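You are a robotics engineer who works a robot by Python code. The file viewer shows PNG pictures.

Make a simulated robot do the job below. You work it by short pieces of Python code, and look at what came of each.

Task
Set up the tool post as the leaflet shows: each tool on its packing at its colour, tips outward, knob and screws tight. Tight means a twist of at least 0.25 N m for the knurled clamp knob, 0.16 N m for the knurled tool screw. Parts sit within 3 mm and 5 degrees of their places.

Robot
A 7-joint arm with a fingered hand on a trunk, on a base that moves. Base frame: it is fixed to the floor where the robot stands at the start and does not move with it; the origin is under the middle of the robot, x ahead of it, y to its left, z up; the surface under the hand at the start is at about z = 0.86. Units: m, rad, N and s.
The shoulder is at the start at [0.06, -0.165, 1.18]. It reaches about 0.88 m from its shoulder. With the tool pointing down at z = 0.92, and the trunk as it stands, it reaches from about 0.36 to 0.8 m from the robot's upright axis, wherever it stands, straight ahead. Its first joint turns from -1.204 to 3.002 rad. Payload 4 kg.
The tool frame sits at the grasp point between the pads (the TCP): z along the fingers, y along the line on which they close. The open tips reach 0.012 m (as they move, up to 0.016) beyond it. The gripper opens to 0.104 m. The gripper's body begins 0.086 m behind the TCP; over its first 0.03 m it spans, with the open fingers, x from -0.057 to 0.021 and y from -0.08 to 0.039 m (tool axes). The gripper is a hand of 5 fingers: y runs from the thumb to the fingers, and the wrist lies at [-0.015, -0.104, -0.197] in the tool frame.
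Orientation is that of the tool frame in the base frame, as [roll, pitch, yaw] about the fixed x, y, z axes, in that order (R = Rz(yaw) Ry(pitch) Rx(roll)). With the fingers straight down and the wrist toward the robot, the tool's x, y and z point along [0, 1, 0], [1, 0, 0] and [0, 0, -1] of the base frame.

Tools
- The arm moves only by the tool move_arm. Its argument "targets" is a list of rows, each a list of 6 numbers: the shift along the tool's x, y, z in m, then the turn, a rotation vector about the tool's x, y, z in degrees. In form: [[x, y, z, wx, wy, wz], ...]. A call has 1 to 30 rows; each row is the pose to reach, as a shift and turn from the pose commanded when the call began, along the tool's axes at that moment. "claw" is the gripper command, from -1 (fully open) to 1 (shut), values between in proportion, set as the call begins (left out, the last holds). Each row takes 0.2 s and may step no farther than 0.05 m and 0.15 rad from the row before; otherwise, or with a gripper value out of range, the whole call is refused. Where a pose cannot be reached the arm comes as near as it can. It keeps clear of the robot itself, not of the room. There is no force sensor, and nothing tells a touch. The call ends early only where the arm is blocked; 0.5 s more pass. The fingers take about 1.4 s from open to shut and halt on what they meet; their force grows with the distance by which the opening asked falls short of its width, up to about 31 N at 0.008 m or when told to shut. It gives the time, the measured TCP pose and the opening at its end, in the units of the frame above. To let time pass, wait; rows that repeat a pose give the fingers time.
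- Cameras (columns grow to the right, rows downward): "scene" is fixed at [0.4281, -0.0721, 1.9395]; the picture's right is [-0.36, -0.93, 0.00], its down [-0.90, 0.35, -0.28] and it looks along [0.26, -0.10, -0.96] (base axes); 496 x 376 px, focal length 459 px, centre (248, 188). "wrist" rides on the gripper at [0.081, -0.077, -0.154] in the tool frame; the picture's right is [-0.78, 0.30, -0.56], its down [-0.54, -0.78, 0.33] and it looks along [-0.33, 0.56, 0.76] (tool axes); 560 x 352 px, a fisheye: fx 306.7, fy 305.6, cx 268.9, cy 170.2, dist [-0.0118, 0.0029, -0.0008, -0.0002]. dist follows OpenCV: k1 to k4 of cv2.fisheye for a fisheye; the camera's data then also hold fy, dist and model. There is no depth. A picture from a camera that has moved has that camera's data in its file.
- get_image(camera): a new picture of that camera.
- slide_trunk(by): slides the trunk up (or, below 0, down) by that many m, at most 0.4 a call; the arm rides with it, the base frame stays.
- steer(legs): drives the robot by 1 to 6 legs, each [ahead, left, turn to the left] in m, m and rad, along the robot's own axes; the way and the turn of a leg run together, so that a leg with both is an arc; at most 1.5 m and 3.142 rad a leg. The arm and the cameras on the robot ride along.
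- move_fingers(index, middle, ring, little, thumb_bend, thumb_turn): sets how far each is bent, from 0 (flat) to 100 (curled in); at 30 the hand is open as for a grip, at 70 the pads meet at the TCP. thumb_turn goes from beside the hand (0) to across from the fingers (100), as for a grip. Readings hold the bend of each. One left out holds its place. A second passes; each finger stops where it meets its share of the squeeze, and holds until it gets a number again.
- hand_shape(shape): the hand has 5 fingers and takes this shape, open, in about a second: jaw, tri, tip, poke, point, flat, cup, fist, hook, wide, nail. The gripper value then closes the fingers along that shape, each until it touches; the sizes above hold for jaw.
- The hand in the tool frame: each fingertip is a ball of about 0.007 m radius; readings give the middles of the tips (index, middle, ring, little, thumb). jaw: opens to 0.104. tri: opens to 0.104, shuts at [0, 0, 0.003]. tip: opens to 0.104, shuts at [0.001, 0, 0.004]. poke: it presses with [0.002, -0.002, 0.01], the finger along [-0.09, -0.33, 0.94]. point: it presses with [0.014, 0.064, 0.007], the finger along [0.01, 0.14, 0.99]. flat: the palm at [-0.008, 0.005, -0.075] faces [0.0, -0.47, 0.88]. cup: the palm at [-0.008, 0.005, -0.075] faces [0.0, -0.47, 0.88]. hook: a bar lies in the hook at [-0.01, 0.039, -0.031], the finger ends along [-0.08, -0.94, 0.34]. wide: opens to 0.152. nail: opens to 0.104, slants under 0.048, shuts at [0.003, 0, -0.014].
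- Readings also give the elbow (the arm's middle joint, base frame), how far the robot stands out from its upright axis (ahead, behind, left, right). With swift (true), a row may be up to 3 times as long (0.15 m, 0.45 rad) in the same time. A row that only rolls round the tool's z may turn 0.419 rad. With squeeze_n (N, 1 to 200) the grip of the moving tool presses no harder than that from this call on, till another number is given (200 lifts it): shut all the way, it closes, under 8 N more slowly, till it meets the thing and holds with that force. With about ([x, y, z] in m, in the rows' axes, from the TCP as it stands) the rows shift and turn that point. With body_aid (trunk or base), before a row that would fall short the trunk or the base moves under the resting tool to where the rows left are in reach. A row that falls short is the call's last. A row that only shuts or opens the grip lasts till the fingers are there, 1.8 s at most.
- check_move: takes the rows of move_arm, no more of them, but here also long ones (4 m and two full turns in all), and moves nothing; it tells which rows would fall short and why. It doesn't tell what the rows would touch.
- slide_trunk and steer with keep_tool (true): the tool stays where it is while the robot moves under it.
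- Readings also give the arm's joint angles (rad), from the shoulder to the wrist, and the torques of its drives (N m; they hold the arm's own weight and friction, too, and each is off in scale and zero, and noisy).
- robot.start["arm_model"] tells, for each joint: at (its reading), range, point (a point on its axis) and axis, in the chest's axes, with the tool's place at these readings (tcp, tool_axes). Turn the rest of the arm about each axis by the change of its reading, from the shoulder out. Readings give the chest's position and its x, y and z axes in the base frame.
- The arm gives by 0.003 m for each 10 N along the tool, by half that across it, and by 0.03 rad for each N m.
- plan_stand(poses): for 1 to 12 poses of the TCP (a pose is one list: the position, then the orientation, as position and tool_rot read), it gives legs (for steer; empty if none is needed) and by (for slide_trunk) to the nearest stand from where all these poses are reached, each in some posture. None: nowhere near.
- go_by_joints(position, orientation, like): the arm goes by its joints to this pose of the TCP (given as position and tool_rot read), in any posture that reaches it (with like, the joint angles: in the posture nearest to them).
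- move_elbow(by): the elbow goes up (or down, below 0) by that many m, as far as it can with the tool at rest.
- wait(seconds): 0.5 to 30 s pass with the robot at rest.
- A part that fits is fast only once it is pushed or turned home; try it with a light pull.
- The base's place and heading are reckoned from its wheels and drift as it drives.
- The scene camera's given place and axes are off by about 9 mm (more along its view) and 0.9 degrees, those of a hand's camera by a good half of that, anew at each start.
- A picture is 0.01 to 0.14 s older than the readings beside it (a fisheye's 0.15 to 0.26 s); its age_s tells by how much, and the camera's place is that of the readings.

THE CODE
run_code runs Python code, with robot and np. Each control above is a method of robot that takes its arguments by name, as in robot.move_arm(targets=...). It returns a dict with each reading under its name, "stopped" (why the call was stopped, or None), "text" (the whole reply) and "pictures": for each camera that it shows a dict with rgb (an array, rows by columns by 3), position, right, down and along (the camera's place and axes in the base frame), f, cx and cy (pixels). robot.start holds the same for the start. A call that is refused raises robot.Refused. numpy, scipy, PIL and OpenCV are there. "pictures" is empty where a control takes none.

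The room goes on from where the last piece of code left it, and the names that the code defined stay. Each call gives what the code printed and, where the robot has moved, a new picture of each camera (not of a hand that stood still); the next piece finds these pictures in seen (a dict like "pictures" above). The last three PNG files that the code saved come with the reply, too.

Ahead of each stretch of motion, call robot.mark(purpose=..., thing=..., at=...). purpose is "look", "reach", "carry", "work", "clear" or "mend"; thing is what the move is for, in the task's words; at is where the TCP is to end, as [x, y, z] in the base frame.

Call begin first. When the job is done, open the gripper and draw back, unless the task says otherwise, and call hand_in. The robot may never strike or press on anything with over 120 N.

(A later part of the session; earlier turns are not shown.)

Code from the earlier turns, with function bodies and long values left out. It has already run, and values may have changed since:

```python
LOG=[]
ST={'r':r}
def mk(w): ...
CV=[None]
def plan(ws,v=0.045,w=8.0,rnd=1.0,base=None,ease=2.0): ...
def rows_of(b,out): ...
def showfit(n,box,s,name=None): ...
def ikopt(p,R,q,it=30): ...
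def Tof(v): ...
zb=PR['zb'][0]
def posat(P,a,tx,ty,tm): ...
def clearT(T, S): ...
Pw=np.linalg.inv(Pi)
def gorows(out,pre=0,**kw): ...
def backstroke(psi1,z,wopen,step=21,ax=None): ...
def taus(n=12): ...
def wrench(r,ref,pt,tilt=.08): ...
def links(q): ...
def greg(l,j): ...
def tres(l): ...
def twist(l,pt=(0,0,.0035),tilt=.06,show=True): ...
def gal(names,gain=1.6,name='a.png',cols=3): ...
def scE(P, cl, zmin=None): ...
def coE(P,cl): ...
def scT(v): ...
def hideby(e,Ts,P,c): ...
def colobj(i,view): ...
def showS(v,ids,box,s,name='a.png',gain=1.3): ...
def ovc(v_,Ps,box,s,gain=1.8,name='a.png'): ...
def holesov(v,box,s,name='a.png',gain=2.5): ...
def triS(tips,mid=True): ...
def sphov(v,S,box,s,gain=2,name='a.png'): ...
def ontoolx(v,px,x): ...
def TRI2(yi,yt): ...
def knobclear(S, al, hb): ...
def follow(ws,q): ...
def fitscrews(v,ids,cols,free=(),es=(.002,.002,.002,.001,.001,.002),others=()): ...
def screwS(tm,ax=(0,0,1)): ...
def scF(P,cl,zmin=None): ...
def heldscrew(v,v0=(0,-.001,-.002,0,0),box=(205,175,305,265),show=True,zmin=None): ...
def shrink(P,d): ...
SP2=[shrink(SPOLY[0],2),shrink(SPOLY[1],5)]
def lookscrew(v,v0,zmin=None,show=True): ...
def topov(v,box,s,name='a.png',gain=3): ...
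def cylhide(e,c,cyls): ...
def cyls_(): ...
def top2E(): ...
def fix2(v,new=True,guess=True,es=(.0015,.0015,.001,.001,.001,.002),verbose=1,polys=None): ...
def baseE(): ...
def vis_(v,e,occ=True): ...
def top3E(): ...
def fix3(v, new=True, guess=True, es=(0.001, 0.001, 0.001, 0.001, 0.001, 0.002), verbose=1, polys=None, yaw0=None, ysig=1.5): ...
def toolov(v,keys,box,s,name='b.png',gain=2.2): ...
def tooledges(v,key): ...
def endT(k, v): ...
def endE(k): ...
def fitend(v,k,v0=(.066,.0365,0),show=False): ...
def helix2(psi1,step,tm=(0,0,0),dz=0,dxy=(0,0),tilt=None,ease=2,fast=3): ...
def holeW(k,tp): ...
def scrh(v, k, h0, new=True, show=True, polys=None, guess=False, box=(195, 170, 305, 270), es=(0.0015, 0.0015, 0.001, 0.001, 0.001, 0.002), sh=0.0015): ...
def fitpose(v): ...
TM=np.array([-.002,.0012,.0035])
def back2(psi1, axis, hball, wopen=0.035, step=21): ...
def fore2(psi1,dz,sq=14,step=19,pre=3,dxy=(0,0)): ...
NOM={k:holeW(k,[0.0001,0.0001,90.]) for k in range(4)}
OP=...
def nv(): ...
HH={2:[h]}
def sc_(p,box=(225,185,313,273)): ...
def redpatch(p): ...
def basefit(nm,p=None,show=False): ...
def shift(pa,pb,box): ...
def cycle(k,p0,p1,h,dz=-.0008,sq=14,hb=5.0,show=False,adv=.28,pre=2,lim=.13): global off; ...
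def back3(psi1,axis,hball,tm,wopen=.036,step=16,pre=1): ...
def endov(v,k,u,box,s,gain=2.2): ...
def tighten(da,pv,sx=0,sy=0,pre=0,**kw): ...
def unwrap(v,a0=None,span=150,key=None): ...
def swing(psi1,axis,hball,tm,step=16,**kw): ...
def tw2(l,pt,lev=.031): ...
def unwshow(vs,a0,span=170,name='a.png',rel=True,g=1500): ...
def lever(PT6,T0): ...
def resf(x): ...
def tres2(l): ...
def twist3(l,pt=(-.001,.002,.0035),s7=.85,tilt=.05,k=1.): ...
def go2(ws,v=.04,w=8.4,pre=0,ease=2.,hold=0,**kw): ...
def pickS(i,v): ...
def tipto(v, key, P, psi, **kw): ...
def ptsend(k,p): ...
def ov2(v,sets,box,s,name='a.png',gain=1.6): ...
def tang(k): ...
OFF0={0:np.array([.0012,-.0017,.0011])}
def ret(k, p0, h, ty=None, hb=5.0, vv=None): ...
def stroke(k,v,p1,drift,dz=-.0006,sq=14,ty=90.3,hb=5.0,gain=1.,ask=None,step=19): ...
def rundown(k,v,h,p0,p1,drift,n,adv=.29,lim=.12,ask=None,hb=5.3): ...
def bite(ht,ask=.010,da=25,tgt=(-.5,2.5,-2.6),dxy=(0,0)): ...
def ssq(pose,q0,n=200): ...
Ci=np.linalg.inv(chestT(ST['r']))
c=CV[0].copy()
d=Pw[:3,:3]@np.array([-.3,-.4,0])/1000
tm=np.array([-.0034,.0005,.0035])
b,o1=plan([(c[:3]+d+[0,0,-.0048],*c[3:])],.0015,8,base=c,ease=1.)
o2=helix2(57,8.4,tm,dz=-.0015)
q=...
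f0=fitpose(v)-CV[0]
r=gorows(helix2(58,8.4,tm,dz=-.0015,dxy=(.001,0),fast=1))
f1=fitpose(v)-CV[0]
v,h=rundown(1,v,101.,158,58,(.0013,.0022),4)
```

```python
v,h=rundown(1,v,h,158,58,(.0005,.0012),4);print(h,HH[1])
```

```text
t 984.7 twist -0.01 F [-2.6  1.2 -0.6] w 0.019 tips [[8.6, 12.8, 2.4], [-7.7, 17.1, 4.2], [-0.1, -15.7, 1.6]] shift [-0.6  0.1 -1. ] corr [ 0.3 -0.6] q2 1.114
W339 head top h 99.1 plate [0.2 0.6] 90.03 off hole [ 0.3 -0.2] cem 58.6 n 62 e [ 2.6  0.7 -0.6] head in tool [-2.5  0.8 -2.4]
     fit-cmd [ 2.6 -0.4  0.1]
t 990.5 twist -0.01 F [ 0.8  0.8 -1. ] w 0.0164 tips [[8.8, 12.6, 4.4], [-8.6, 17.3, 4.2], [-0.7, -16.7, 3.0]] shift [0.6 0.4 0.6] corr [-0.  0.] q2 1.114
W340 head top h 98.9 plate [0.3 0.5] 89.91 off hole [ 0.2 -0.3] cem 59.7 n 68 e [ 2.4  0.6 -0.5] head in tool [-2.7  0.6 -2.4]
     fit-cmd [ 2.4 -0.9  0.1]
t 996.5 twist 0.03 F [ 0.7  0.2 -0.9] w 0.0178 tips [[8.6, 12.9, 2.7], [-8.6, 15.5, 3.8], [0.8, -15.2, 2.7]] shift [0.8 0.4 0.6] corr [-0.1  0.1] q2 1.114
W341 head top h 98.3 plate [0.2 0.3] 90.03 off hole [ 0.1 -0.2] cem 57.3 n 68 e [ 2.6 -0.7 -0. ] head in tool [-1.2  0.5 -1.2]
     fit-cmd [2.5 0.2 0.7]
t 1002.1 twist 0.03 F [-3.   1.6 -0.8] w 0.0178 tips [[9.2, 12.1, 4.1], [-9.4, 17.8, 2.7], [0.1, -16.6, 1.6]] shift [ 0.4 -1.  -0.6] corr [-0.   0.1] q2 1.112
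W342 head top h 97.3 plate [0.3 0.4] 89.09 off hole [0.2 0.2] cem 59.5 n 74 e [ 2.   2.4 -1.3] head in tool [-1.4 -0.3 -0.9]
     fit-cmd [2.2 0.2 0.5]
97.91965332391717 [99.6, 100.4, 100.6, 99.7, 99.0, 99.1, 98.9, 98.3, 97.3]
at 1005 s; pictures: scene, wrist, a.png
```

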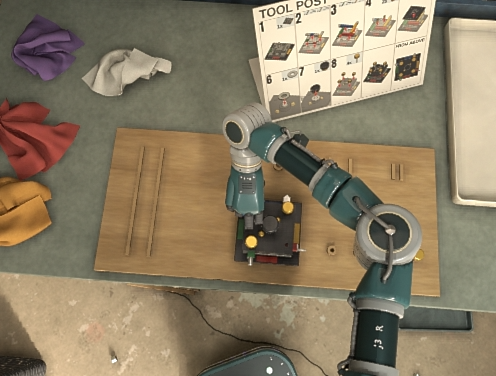

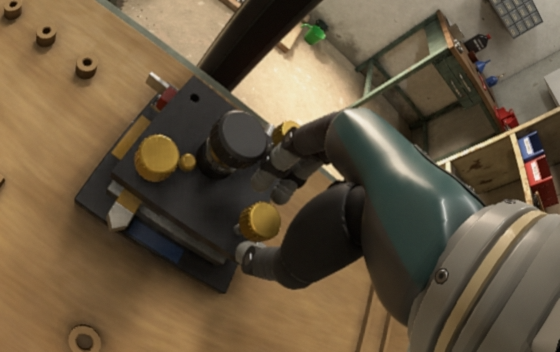

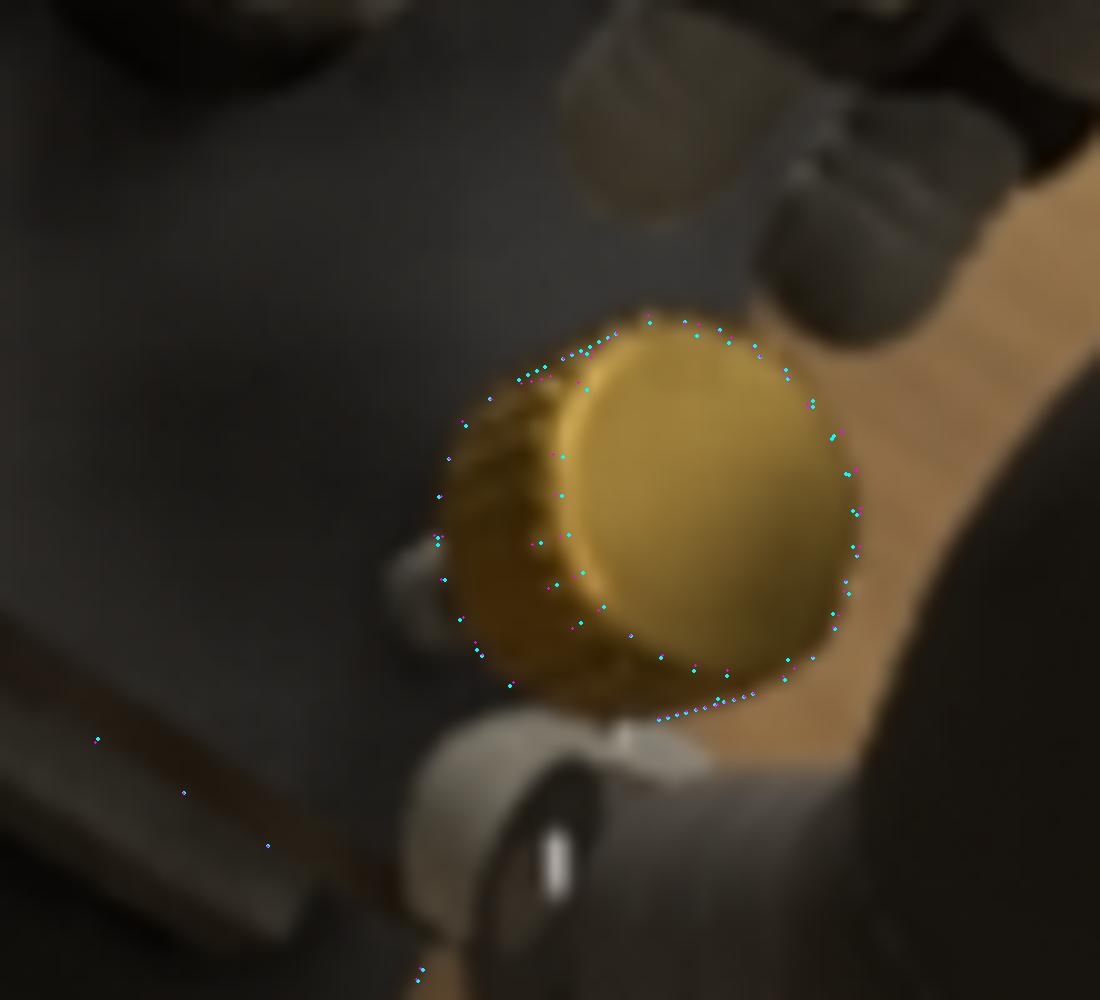

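```python
v_,h=rundown(1,v,h,158,58,(.0005,.0012),4,ask=.014);print(h,HH[1])
```

```text
t 1007.0 twist 0.06 F [-0.6  4.3  0.3] w 0.0189 tips [[8.9, 15.2, 2.8], [-9.4, 17.3, 3.4], [0.5, -15.2, 2.0]] shift [ 1.2 -1.1 -0.9] corr [-0.3  0.7] q2 1.11
W343 head top h 97.0 plate [-0.1  0.5] 90.15 off hole [0.  0.2] cem 58.9 n 70 e [3.7 1.9 0.3] head in tool [-2.2  1.3 -1.2]
     fit-cmd [2.4 0.3 0.4]
t 1013.2 twist 0.07 F [-1.1 -0.9  1.9] w 0.0181 tips [[8.9, 13.7, 3.0], [-9.1, 16.9, 3.3], [0.1, -16.9, 1.8]] shift [-0.   0.2 -0.6] corr [ 0.1 -0.2] q2 1.11
W344 head top h 97.2 plate [0.2 0.5] 89.26 off hole [ 0.1 -0.2] cem 60.7 n 66 e [ 1.8 -0.9 -0. ] head in tool [-3.  -0.2 -2.1]
     fit-cmd [ 1.5 -1.1  0.2]
t 1018.1 twist 0.16 F [-3.4  4.3 -0.4] w 0.0177 tips [[9.0, 12.4, 3.2], [-8.9, 16.9, 4.1], [-2.0, -15.8, 1.5]] shift [1.7 0.4 0.3] corr [-0.2  0.5] q2 1.11
SEATED?
97.1695404361082 [99.6, 100.4, 100.6, 99.7, 99.0, 99.1, 98.9, 98.3, 97.3, 97.0, 97.2]
at 1018 s; pictures: scene, wrist, a.png
```

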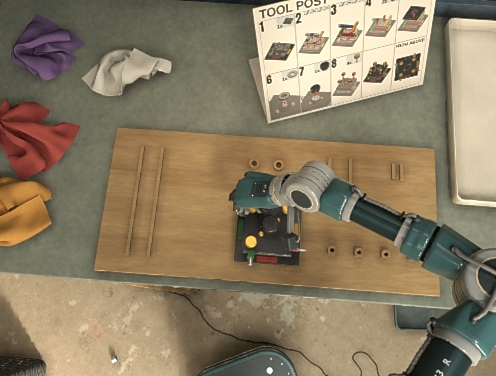

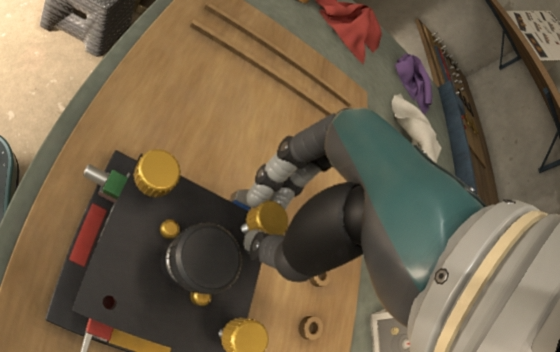

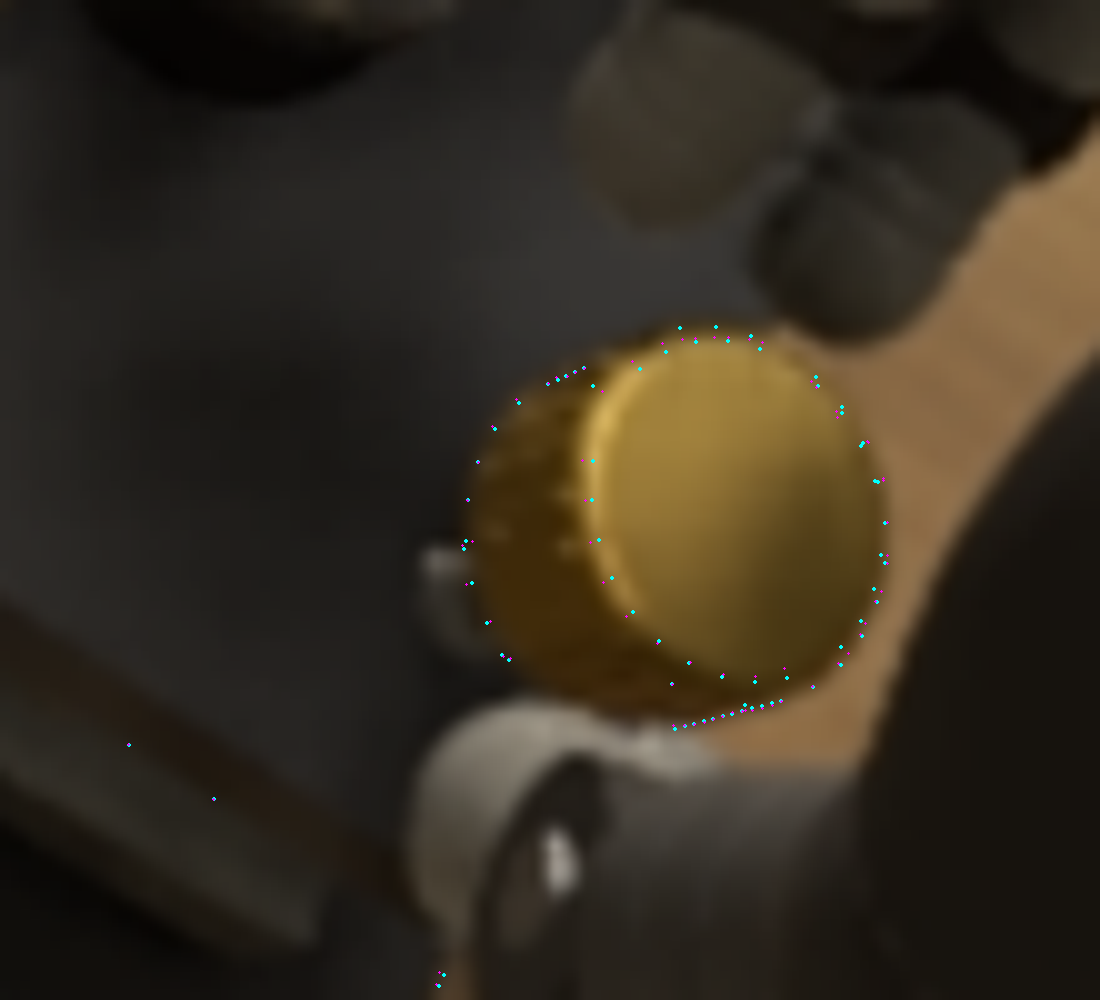

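```python
v=nv();h=scrh(v,1,97.3,polys=SP2,guess=False,show=False,es=(.002,.002,.0015,.001,.001,.002));o1=(fitpose(v)-CV[0])[:3];print(o1*1000)
o=.7*OFF0[1]+.3*np.array([.0012,-.0025,.001])
r=back3(128,holeW(1,[.0001,.0001,90])[:2]-o[:2],97.2-5.8-o[2]*1000,(-.0005,.0025,.0035),wopen=.038)
v=nv();h=scrh(v,1,97.2,polys=OP,guess=False,es=(.002,.002,.0015,.001,.001,.002));print((fitpose(v)-CV[0])[:3]*1000)
```

```text
W345 head top h 97.2 plate [0.1 0.1] 87.86 off hole [-0.2  0.5] cem 26.7 n 43 e [ 2.2 -2.2 -1. ] head in tool [-4.9  2.6 -3.8]
[-1.6969 -3.2324 -0.9565]
t 1021.0 pose [0.6551, -0.1576, 0.9647, 127.9637, 0.034, -0.1146] w 0.0388 stopped None | err mm [-2.6 -1.4  0.9] [-0.04  0.03 -0.11]
   q [1.44, 0.775, -1.653, 1.232, 2.162, -1.539, -1.859] tau [21.78, -0.69, 6.32, 1.96, 0.55, -0.16, -0.1] tips [0.0093, 0.0253, 0.0046] [0.0006, -0.0274, 0.0034] chest z 1.2614
W346 head top h 97.9 plate [-0.2  0.7] 88.84 off hole [ 0.1 -0.5] cem 55.3 n 71 e [2.2 0.6 0. ] head in tool [-1.4  1.  -3.5]
[ 0.8107 -1.3115 -0.016 ]
at 1021 s; pictures: scene, wrist, a.png
```

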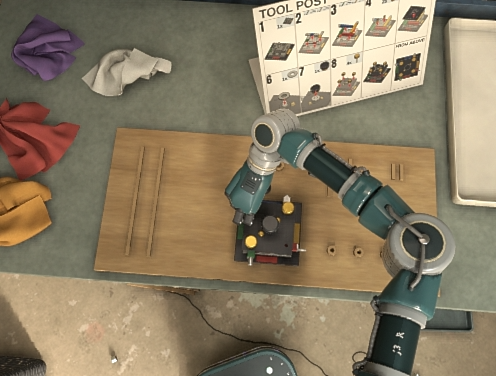

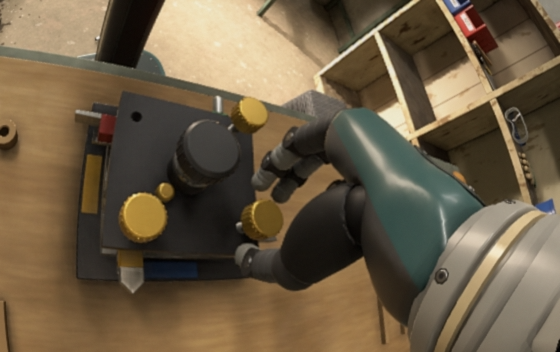

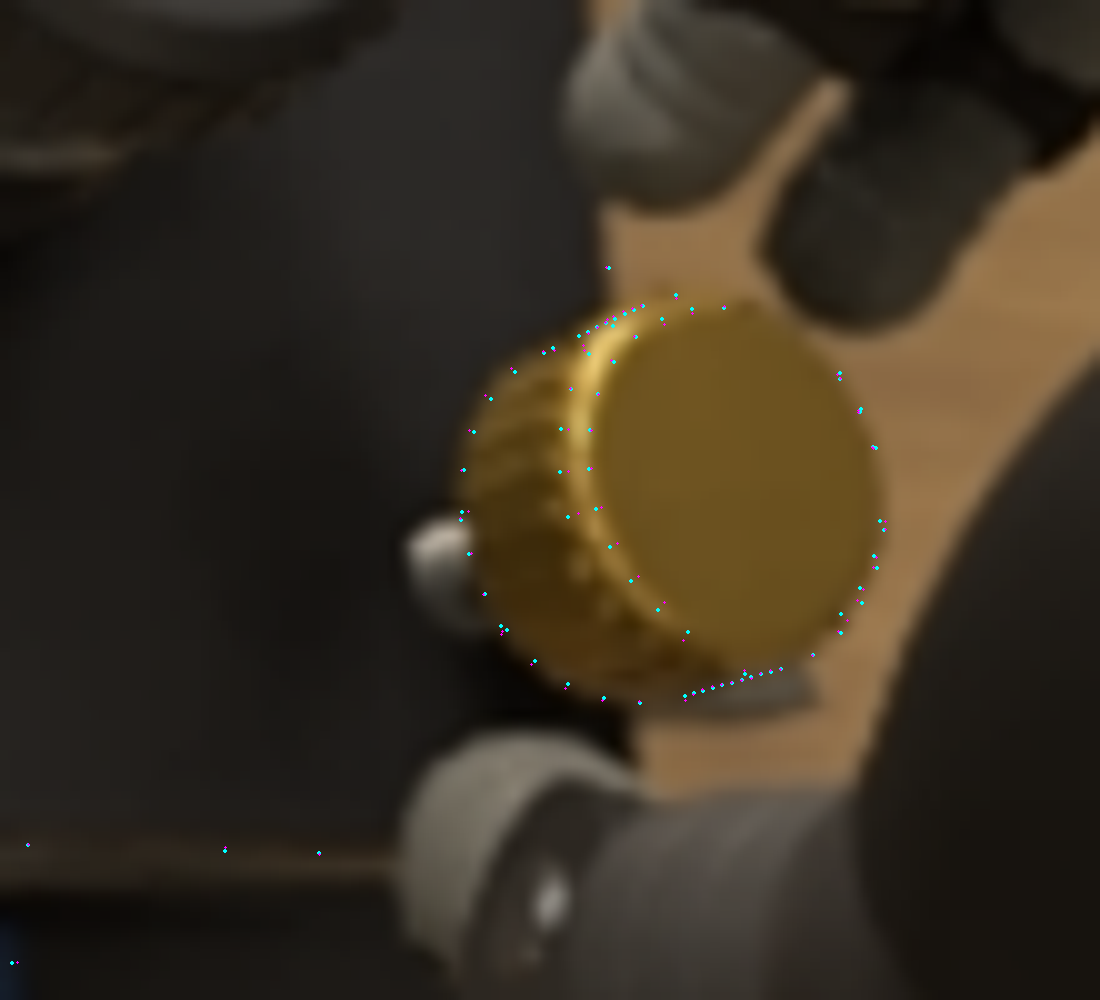

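```python
pv=bite((-1.5,2.2,-3.0),ask=.010,da=25)
v=nv();h=scrh(v,1,97.4,polys=SP2,guess=False,es=(.002,.002,.0015,.001,.001,.002))
```

```text
t 1023.4 pose [0.6566, -0.158, 0.9633, 102.9827, -0.2631, 0.0573] w 0.0155 stopped None | err mm [-1.  -1.9 -0.9] [-0.02 -0.26  0.06]
   q [1.429, 0.911, -1.646, 1.389, 2.176, -1.262, -1.499] tau [19.2, 0.11, 7.23, 1.84, 0.8, -0.53, -0.02] tips [0.0087, 0.0142, 0.0044] [-0.0021, -0.0161, 0.0018] chest z 1.2607
T 0.038 +- 0.044 F [ 2.2 -0.4 -1.9] tips [[8.7, 14.2, 4.4], [-8.8, 14.3, 4.3], [-2.1, -16.1, 1.8]]
W347 head top h 97.5 plate [-0.1  0.1] 87.66 off hole [-0.2  0. ] cem 46.2 n 56 e [ 2.5 -0.7 -0.4] head in tool [ 0.7  1.8 -3.4]
at 1023 s; pictures: scene, wrist, a.png
```

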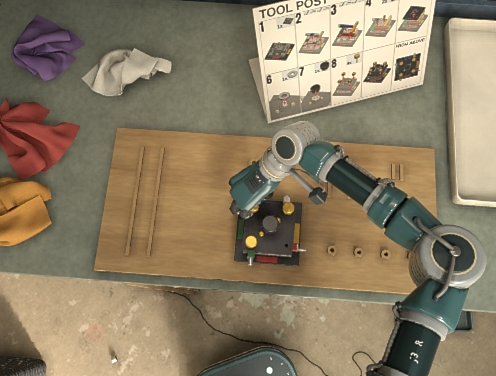

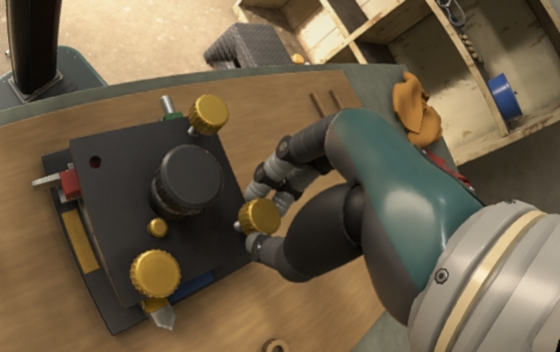

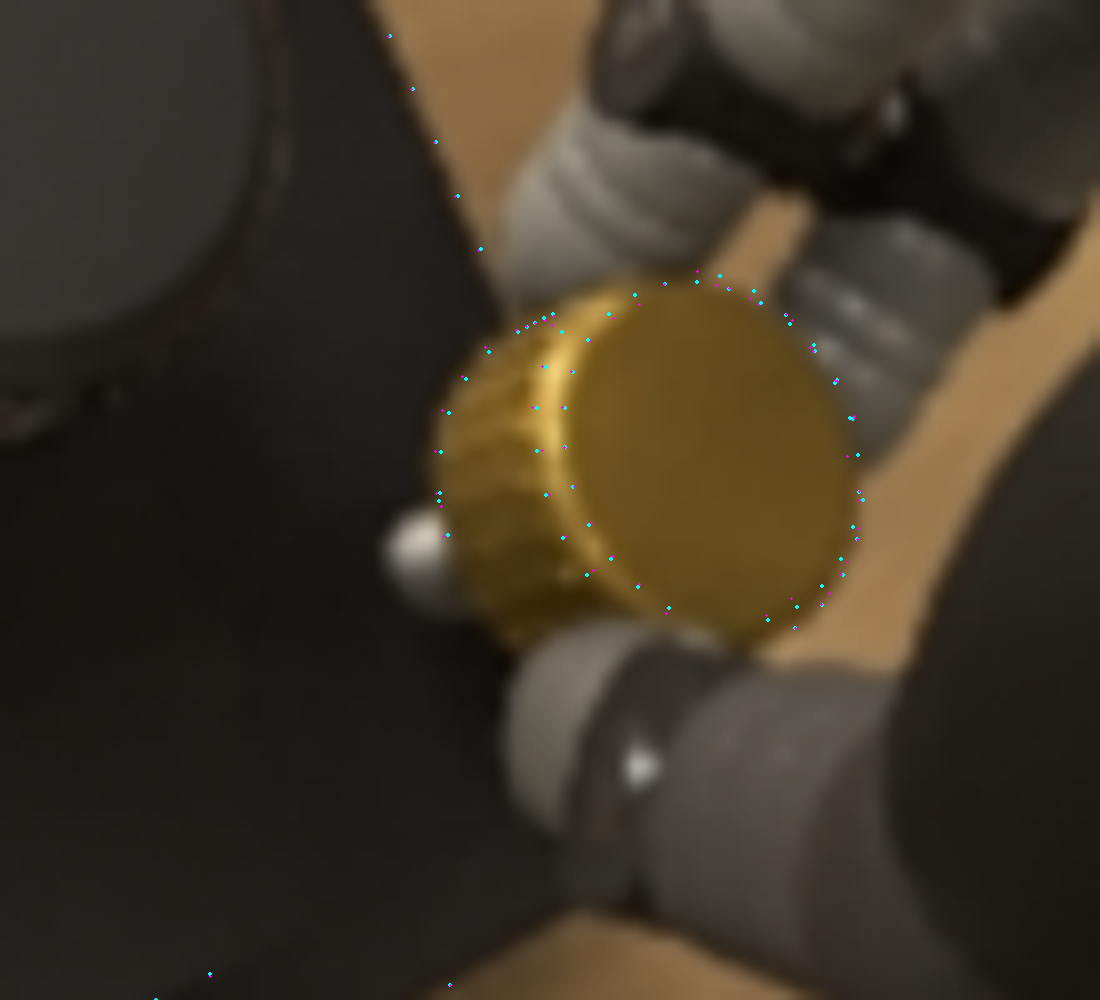

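```python
pv2=np.array([0,.002,.0035])
w=tighten(18,pv2,sx=1.8,sy=1.0);print(twist3(ST['r'],pt=(-.002,.002,.0035)))
v=nv();h=scrh(v,1,97.3,polys=SP2,guess=True)
```

```text
t 1024.9 pose [0.6574, -0.1556, 0.9647, 85.3823, 0.1485, -0.0573] w 0.0151 stopped None | err mm [ 2.3 -0.3  0.5] [ 0.38  0.15 -0.06]
   q [1.426, 1.004, -1.651, 1.532, 2.1, -1.049, -1.189] tau [16.75, 0.51, 7.11, 4.14, 1.14, -0.52, 0.14] tips [0.0101, 0.0129, 0.0031] [-0.0033, -0.0176, 0.0024] chest z 1.2607
t 1024.9 F tool [ 5.1 -0.2 -2.4] tilt M [-0.   -0.02] twist cw 0.079 +- 0.053 res [-1.4  1.1  0.6  1.7 -0.2  0.5 -0. ] tips [[10.1, 12.9, 3.1], [-8.8, 14.3, 4.3], [-3.3, -17.6, 2.4]]
(array([ 4.9717,  0.6293, -1.8052, -0.0232, -0.0137,  0.1619]), array([-1.6956,  2.2277,  0.5707,  0.5918,  0.6831,  0.5831, -0.323 ]), np.float64(0.04653017637159454))
W348 head top h 97.5 plate [-0.4  0.4] 87.43 off hole [ 0.1 -0.1] cem 41.7 n 59 e [ 2.6 -0.4  0.9] head in tool [-0.   1.1 -2.9]
at 1025 s; pictures: scene, wrist, a.png
```

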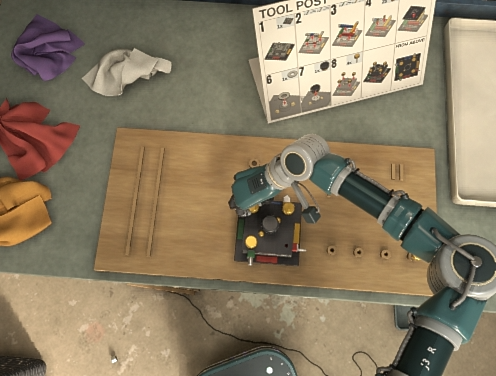

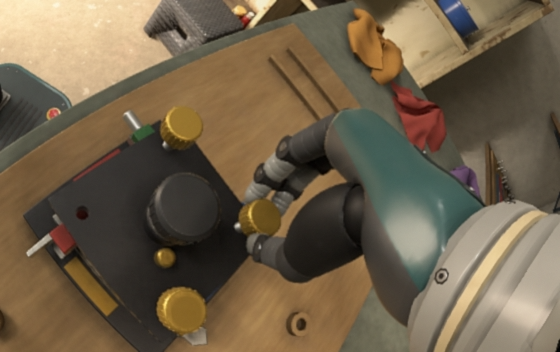

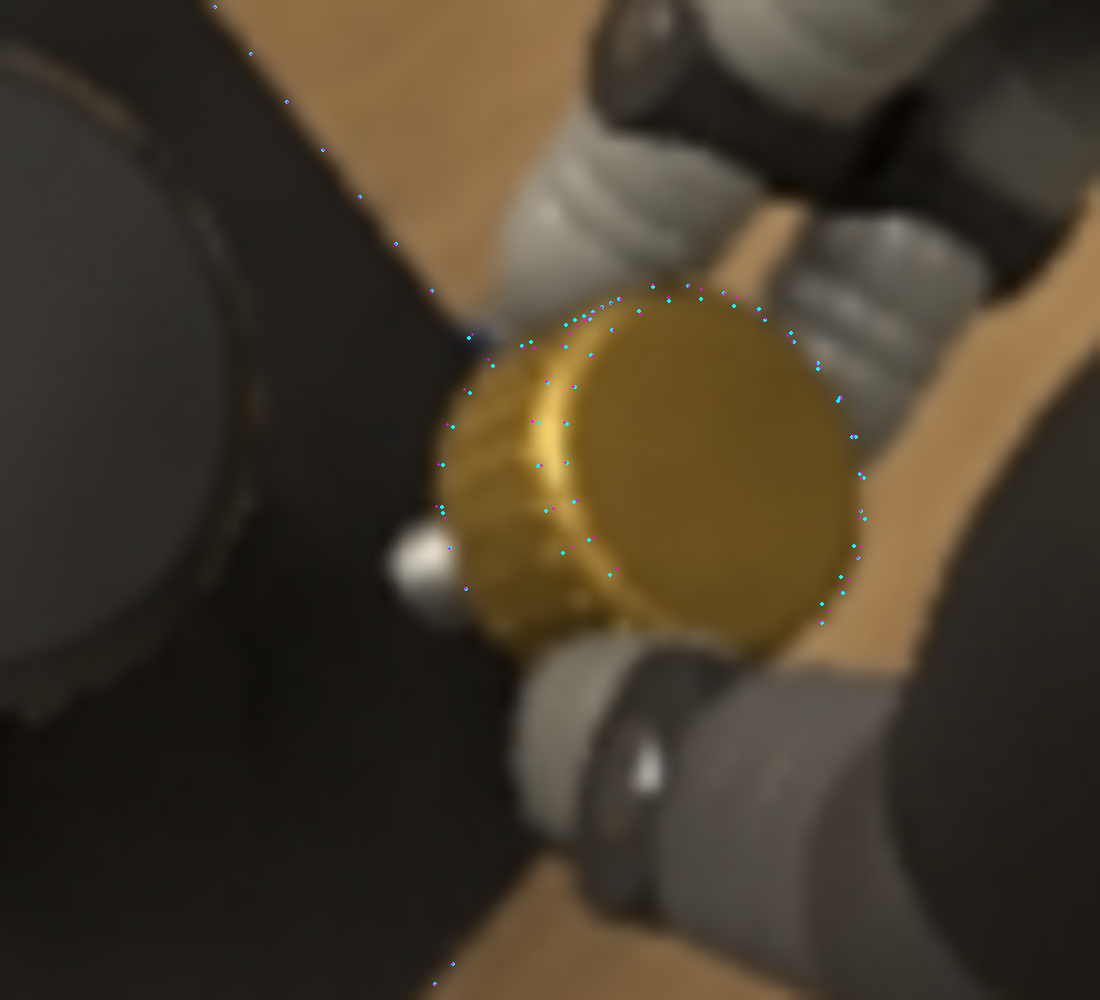

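```python
unwshow(['W346','W347','W348'],245,170)
for l in LOG[-5:]:
    print(l['t'],np.array(l['joint torques']),tres2(l).round(2))
```

```text
W346 cam -96.0 plate 88.8 bright at 14.6 mod 15 amp 0.0102
W347 cam -119.4 plate 87.7 bright at 1.5 mod 15 amp 0.0144
W348 cam -137.8 plate 87.4 bright at 3.3 mod 15 amp 0.0148
1015.9 [23.08 -1.05  5.81  1.05  0.38 -0.71 -0.09] [ 0.56 -0.38 -0.24 -0.38 -0.07 -0.06  0.03]
1018.1 [17.59 -1.28  8.87  0.62  0.22  2.38 -0.08] [ 1.09 -0.44  1.47 -1.41 -0.03  1.49  0.04]
1021.0 [21.78 -0.69  6.32  1.96  0.55 -0.16 -0.1 ] [ 0.57 -0.29 -0.25  0.26 -0.04  0.12  0.02]
1023.4 [19.2   0.11  7.23  1.84  0.8  -0.53 -0.02] [-0.39  0.29  0.2  -0.08  0.19 -0.61  0.1 ]
1024.9 [16.75  0.51  7.11  4.14  1.14 -0.52  0.14] [-1.53  0.59 -0.18  2.05  0.61 -0.91  0.26]
at 1025 s; pictures: a.png
```

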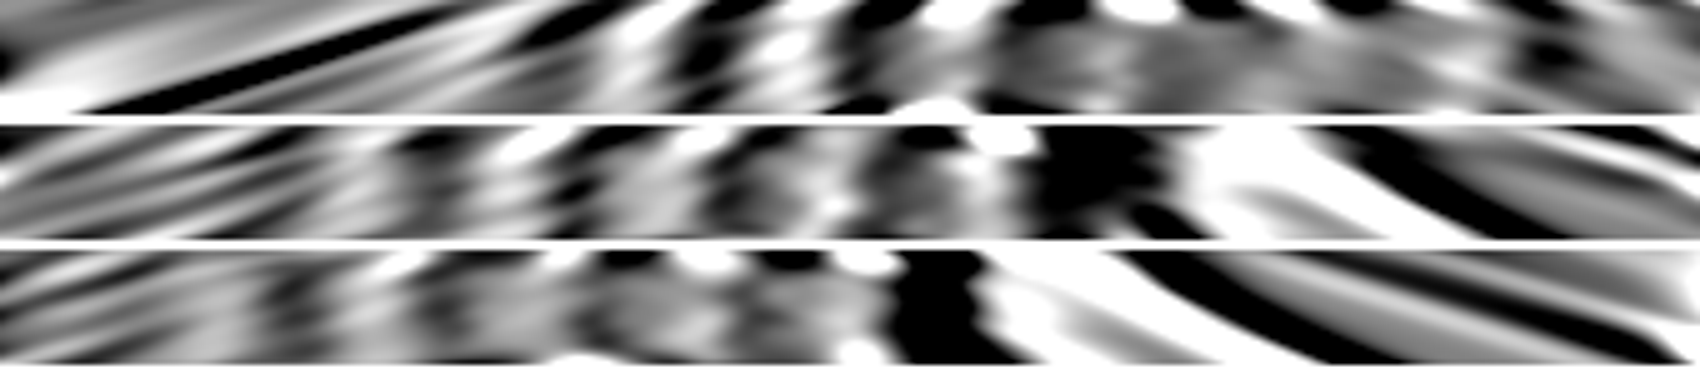

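```python
pv2=np.array([0,.0012,.0035])
w=tighten(8,pv2,sx=-2.2,sy=.8);print(twist3(ST['r'],pt=pv2))
v=nv();h=scrh(v,1,97.3,polys=SP2,guess=True);unwshow(['W346','W347','W348',v],235,170,name='b.png')
```

```text
t 1026.0 pose [0.6589, -0.1574, 0.9649, 77.1319, -0.034, -0.2865] w 0.0138 stopped None | err mm [ 1.6 -2.6  0.7] [ 0.13 -0.03 -0.29]
   q [1.442, 1.037, -1.686, 1.59, 2.053, -0.937, -1.04] tau [16.81, -0.18, 6.48, 5.27, 1.08, -0.75, 0.23] tips [0.0091, 0.0142, 0.004] [-0.0029, -0.017, 0.0019] chest z 1.2654
t 1026.0 F tool [ 6.8 -0.9 -1.8] tilt M [ 0.03 -0.02] twist cw 0.109 +- 0.056 res [ 0.4  0.   0.6  3.  -1.5  0.1  0.4] tips [[9.1, 14.2, 4.0], [-9.0, 10.6, 3.3], [-2.9, -17.0, 1.9]]
(array([ 6.7748,  0.0173, -1.383 ,  0.008 , -0.0169,  0.2012]), array([ 1.0244,  0.8379, -0.623 ,  1.7287, -0.8241,  0.4825,  0.1581]), np.float64(0.049293880707143696))
W349 head top h 97.9 plate [-0.5 -0.2] 87.24 off hole [-0.3  0.2] cem 41.0 n 57 e [ 1.3 -0.8  0.1] head in tool [ 2.5 -0.2 -3.3]
W346 cam -96.0 plate 88.8 bright at 14.6 mod 15 amp 0.0102
W347 cam -119.4 plate 87.7 bright at 1.5 mod 15 amp 0.0144
W348 cam -137.8 plate 87.4 bright at 3.3 mod 15 amp 0.0148
W349 cam -145.7 plate 87.2 bright at 1.0 mod 15 amp 0.0163
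Traceback (most recent call last):
  File "code583", line 3, in <module>
    v=nv();h=scrh(v,1,97.3,polys=SP2,guess=True);unwshow(['W346','W347','W348',v],235,170,name='b.png')
                                                 ~~~~~~~^^^^^^^^^^^^^^^^^^^^^^^^^^^^^^^^^^^^^^^^^^^^^^^
  File "code524", line 6, in unwshow
    a=np.concatenate(rows).astype(np.uint8);Image.fromarray(a).resize((a.shape[1]*5,a.shape[0]*5),Image.BICUBIC).save(name)
      ~~~~~~~~~~~~~~^^^^^^
ValueError: all the input array dimensions except for the concatenation axis must match exactly, but along dimension 1, the array at index 0 has size 340 and the array at index 6 has size 341
at 1026 s; pictures: scene, wrist, a.png
```

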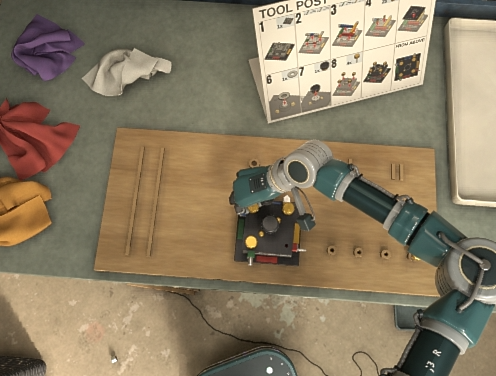

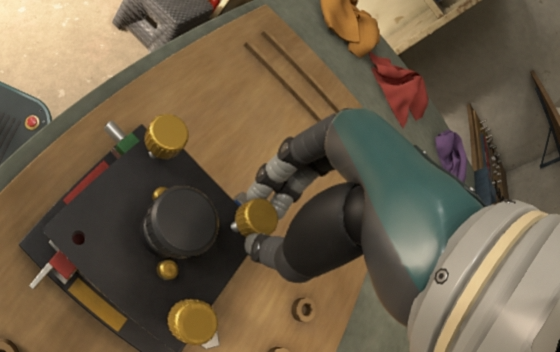

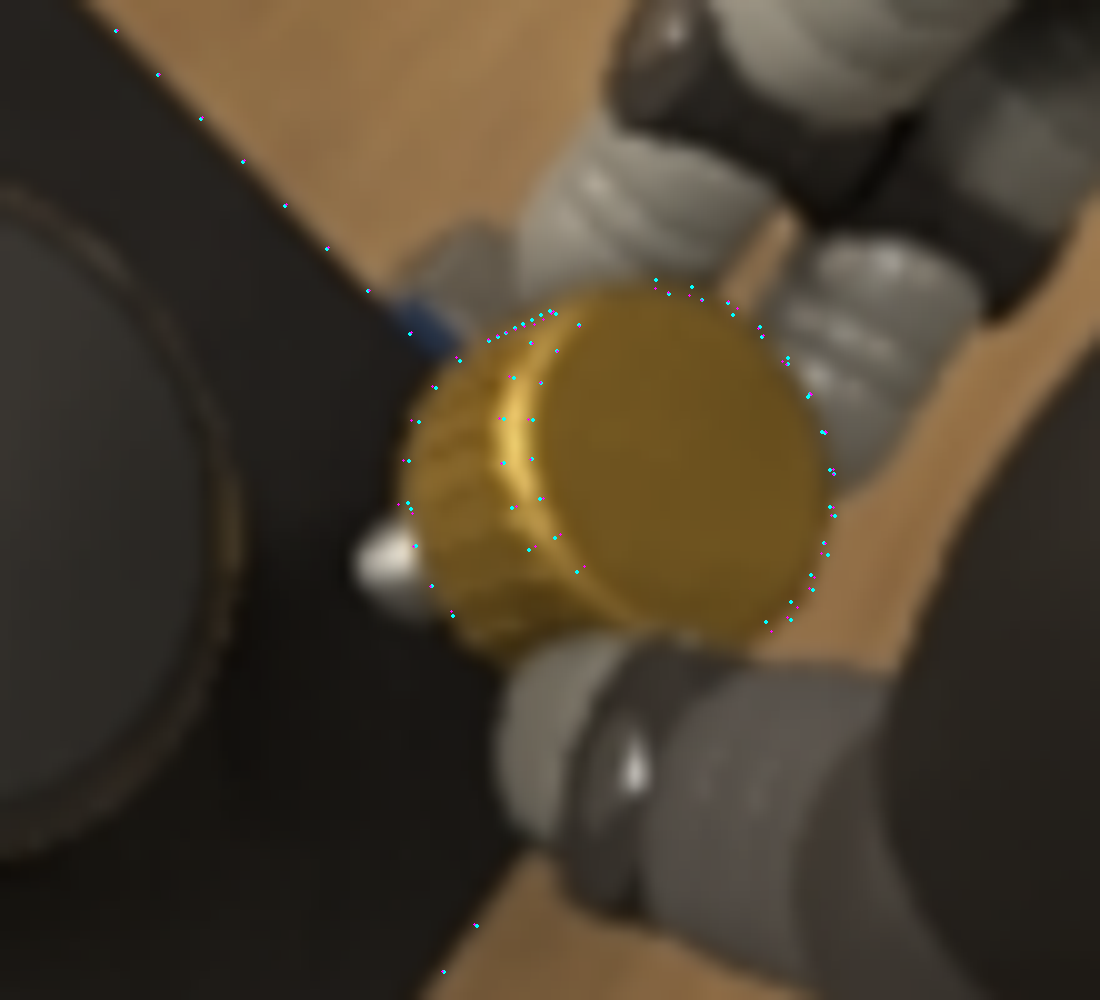

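```python
o=np.array([.0008,-.0013,0])
r=back3(126,holeW(1,[.0001,.0001,88.5])[:2]-o[:2],97.4-5.8-o[2]*1000,(-.0025,.0025,.0035),wopen=.038)
v=nv();h=scrh(v,1,97.3,polys=OP,guess=False,es=(.002,.002,.0015,.001,.001,.002));print((fitpose(v)-CV[0])[:3]*1000)
def unw(vs):
    for x in vs: unwshow([x],0,170,name='c.png')
unw(['W346',v])
showfit(v,(195,170,305,270),10,'a.png')
```

```text
t 1028.8 pose [0.6558, -0.1594, 0.9656, 125.7866, 0.034, 0.1719] w 0.0388 stopped None | err mm [-1.8 -0.9  1. ] [-0.21  0.03  0.17]
   q [1.44, 0.784, -1.653, 1.234, 2.169, -1.524, -1.831] tau [21.64, -0.11, 6.5, 1.95, 0.54, -0.14, -0.1] tips [0.0098, 0.026, 0.0037] [0.0002, -0.0269, 0.0028] chest z 1.2618
W350 head top h 97.0 plate [-0.5  0.1] 88.17 off hole [-0.1 -0.2] cem 56.7 n 70 e [ 2.9 -1.7 -1.4] head in tool [-1.2  4.  -2.8]
[ 2.2416 -2.0687 -0.888 ]
W346 cam -96.0 plate 88.8 bright at 5.8 mod 15 amp 0.0035
W350 cam -96.6 plate 88.2 bright at 7.4 mod 15 amp 0.0036
at 1029 s; pictures: scene, wrist, c.png, a.png
```

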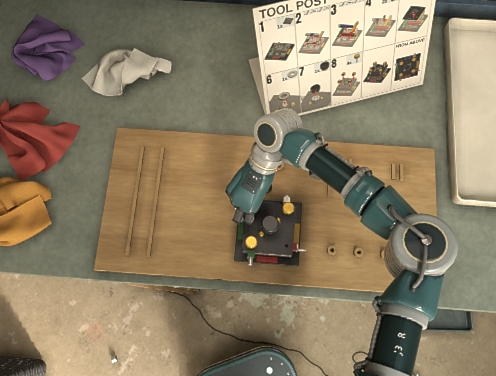

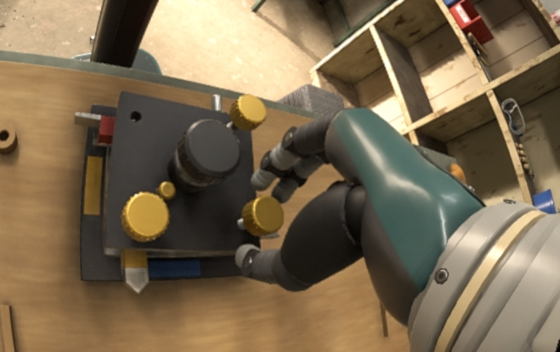

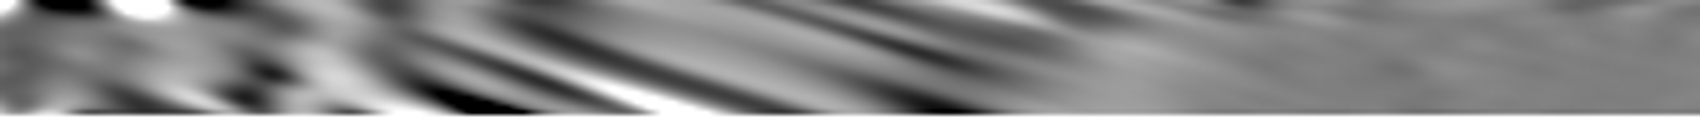

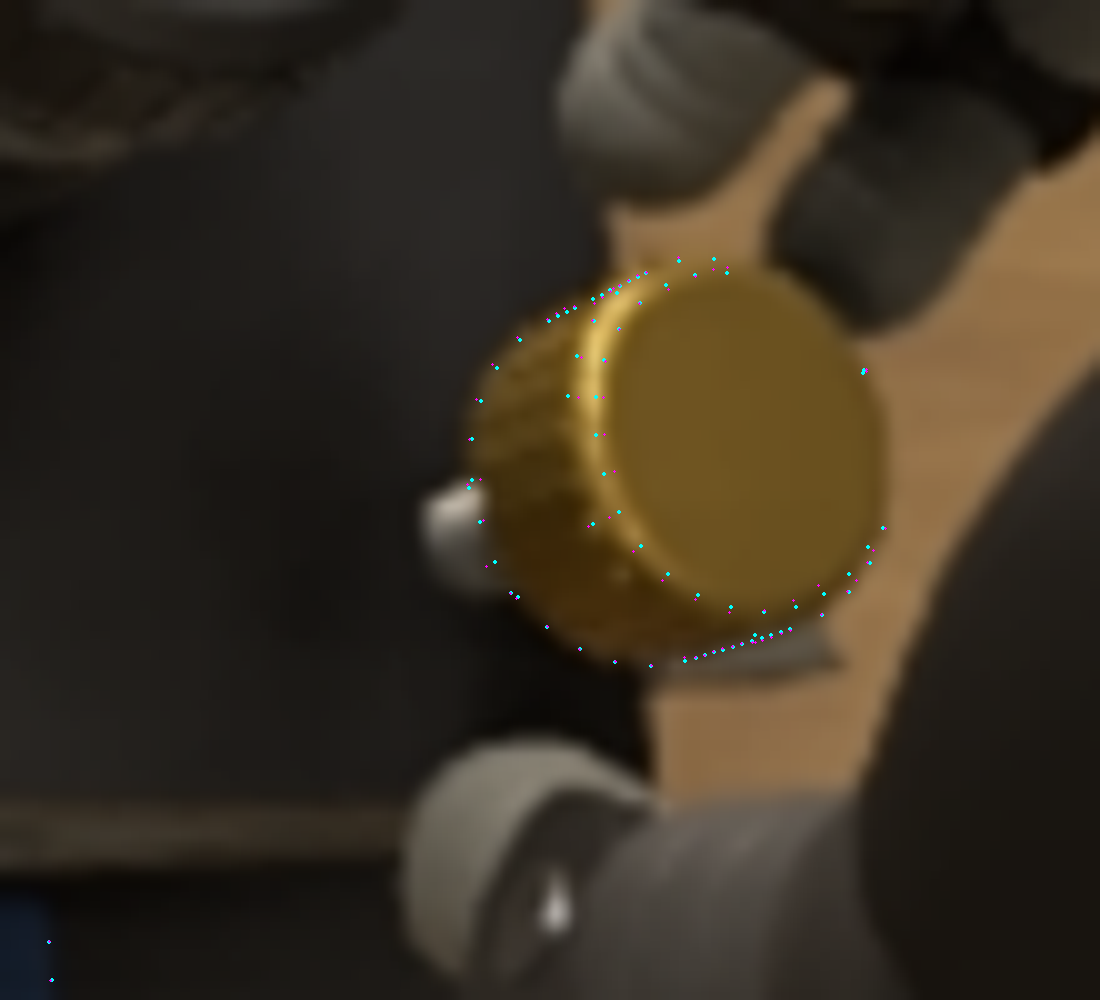

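```python
pv=bite((-1.2,4.4,-2.8),ask=.010,da=25,tgt=(-2.8,2.5,-2.6))
v=nv();h=scrh(v,1,97.3,polys=SP2,guess=False,es=(.002,.002,.0015,.001,.001,.002));print(twist3(ST['r'],pt=pv))
```

```text
t 1031.5 pose [0.6494, -0.1552, 0.9651, 101.0922, 0.034, 0.4584] w 0.0139 stopped None | err mm [-4.3  2.   0.3] [0.09 0.03 0.46]
   q [1.426, 0.93, -1.651, 1.424, 2.168, -1.234, -1.456] tau [23.27, 0.84, 8.98, -2.92, -0.22, 2.61, -0.36] tips [0.0082, 0.0067, 0.0021] [0.0091, -0.0044, -0.001] chest z 1.2647
T 0.144 +- 0.047 F [-9.9 -5.1 -1.2] tips [[8.2, 6.7, 2.1], [-9.0, 12.2, 3.8], [9.1, -4.4, -1.0]]
W351 head top h 96.9 plate [0.4 0.4] 87.33 off hole [0.2 0.1] cem 13.4 n 29 e [ 2.5 -4.2 -0.4] head in tool [-8.5  1.1 -2.8]
(array([-9.8934, -5.1311, -1.1951, -0.0119,  0.0035,  0.1443]), array([-0.2619, -0.2025, -0.1639, -1.0909,  0.6069, -0.1763, -0.1323]), np.float64(0.047375512450828806))
at 1031 s; pictures: scene, wrist, a.png
```

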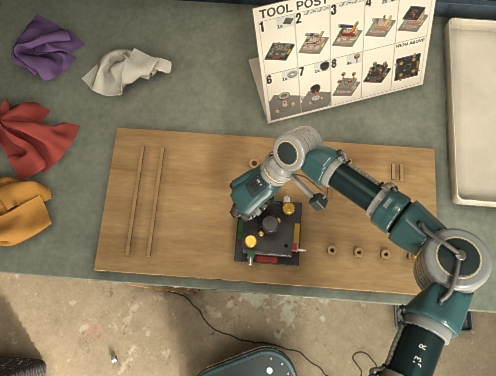

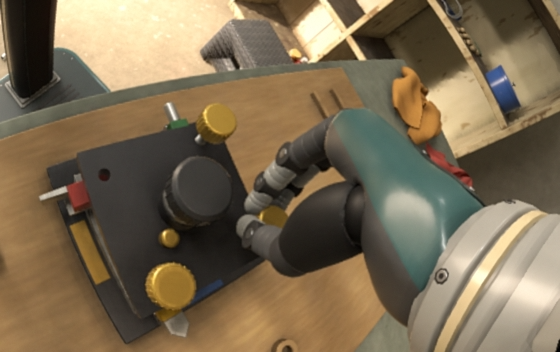

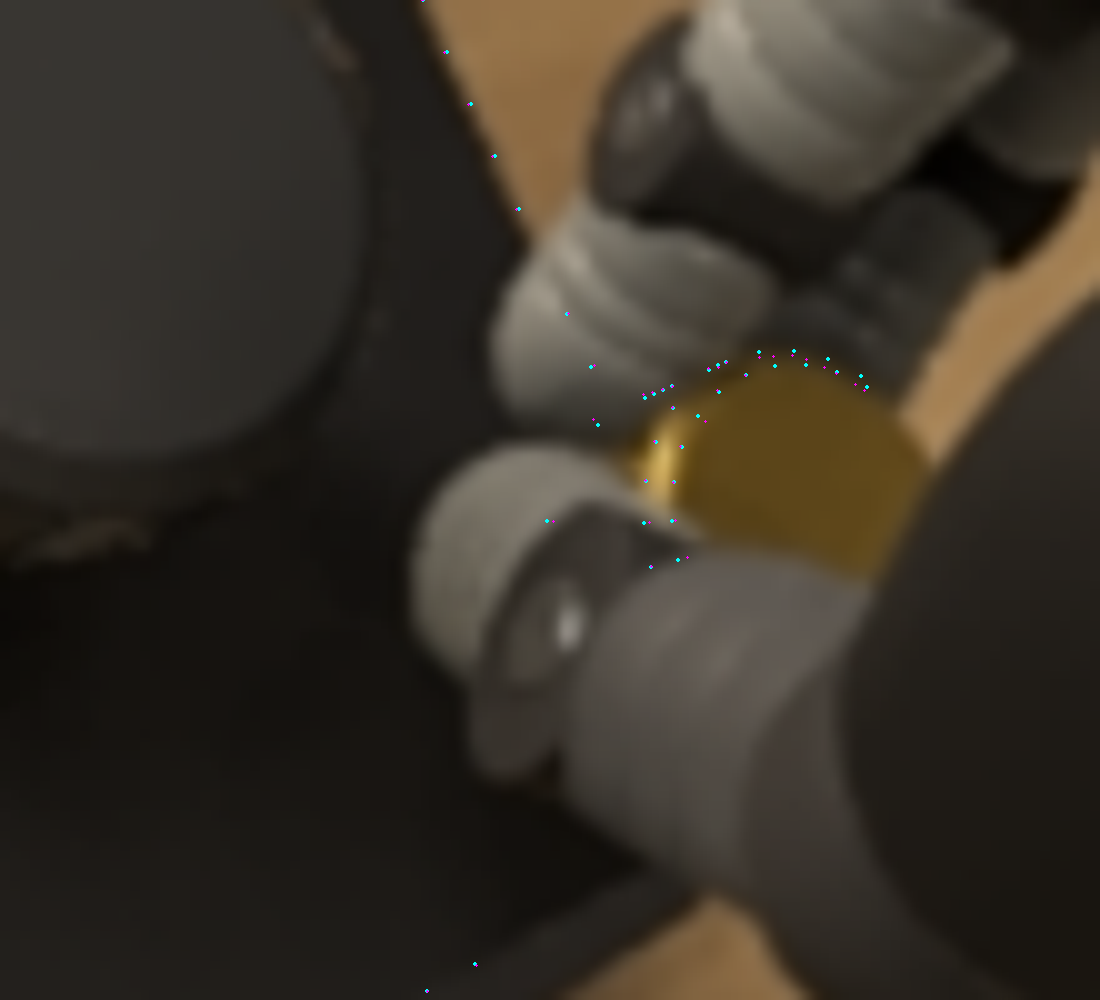

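```python
robot.mark(purpose='mend',thing='knurled tool screw',at=[float(x) for x in CV[0][:3]])
o=np.array([.0015,-.0017,-.0004])
r=back3(126,holeW(1,[.0001,.0001,88.8])[:2]-o[:2],97.3-5.8-o[2]*1000,(-.0012,.0025,.0035),wopen=.038)
v=nv();h=scrh(v,1,97.3,polys=OP,guess=False,es=(.002,.002,.0015,.001,.001,.002));print((fitpose(v)-CV[0])[:3]*1000)
for x in ['W346','W350',v]: unwshow([x],262,120,name='c.png')
showfit(v,(195,170,305,270),10,'a.png')
```

```text
t 1033.7 pose [0.6577, -0.1597, 0.9662, 125.6146, 0.1485, -0.0573] w 0.039 stopped None | err mm [-0.1 -2.6  1.3] [-0.39  0.15 -0.06]
   q [1.447, 0.784, -1.658, 1.237, 2.173, -1.52, -1.831] tau [20.58, -0.7, 6.5, 1.83, 0.61, -0.19, -0.11] tips [0.009, 0.026, 0.004] [-0.0013, -0.0269, 0.0028] chest z 1.261
W352 head top h 97.6 plate [0.2 0.1] 86.74 off hole [-0.2 -0. ] cem 57.0 n 76 e [ 0.6 -1.2 -0.3] head in tool [-1.2  1.5 -2.4]
[ 1.5753 -2.8152 -0.2105]
W346 cam -96.0 plate 88.8 bright at 14.6 mod 15 amp 0.0102
W350 cam -96.6 plate 88.2 bright at 0.8 mod 15 amp 0.0098
W352 cam -97.7 plate 86.7 bright at 1.3 mod 15 amp 0.0136
at 1034 s; pictures: scene, wrist, c.png, a.png
```

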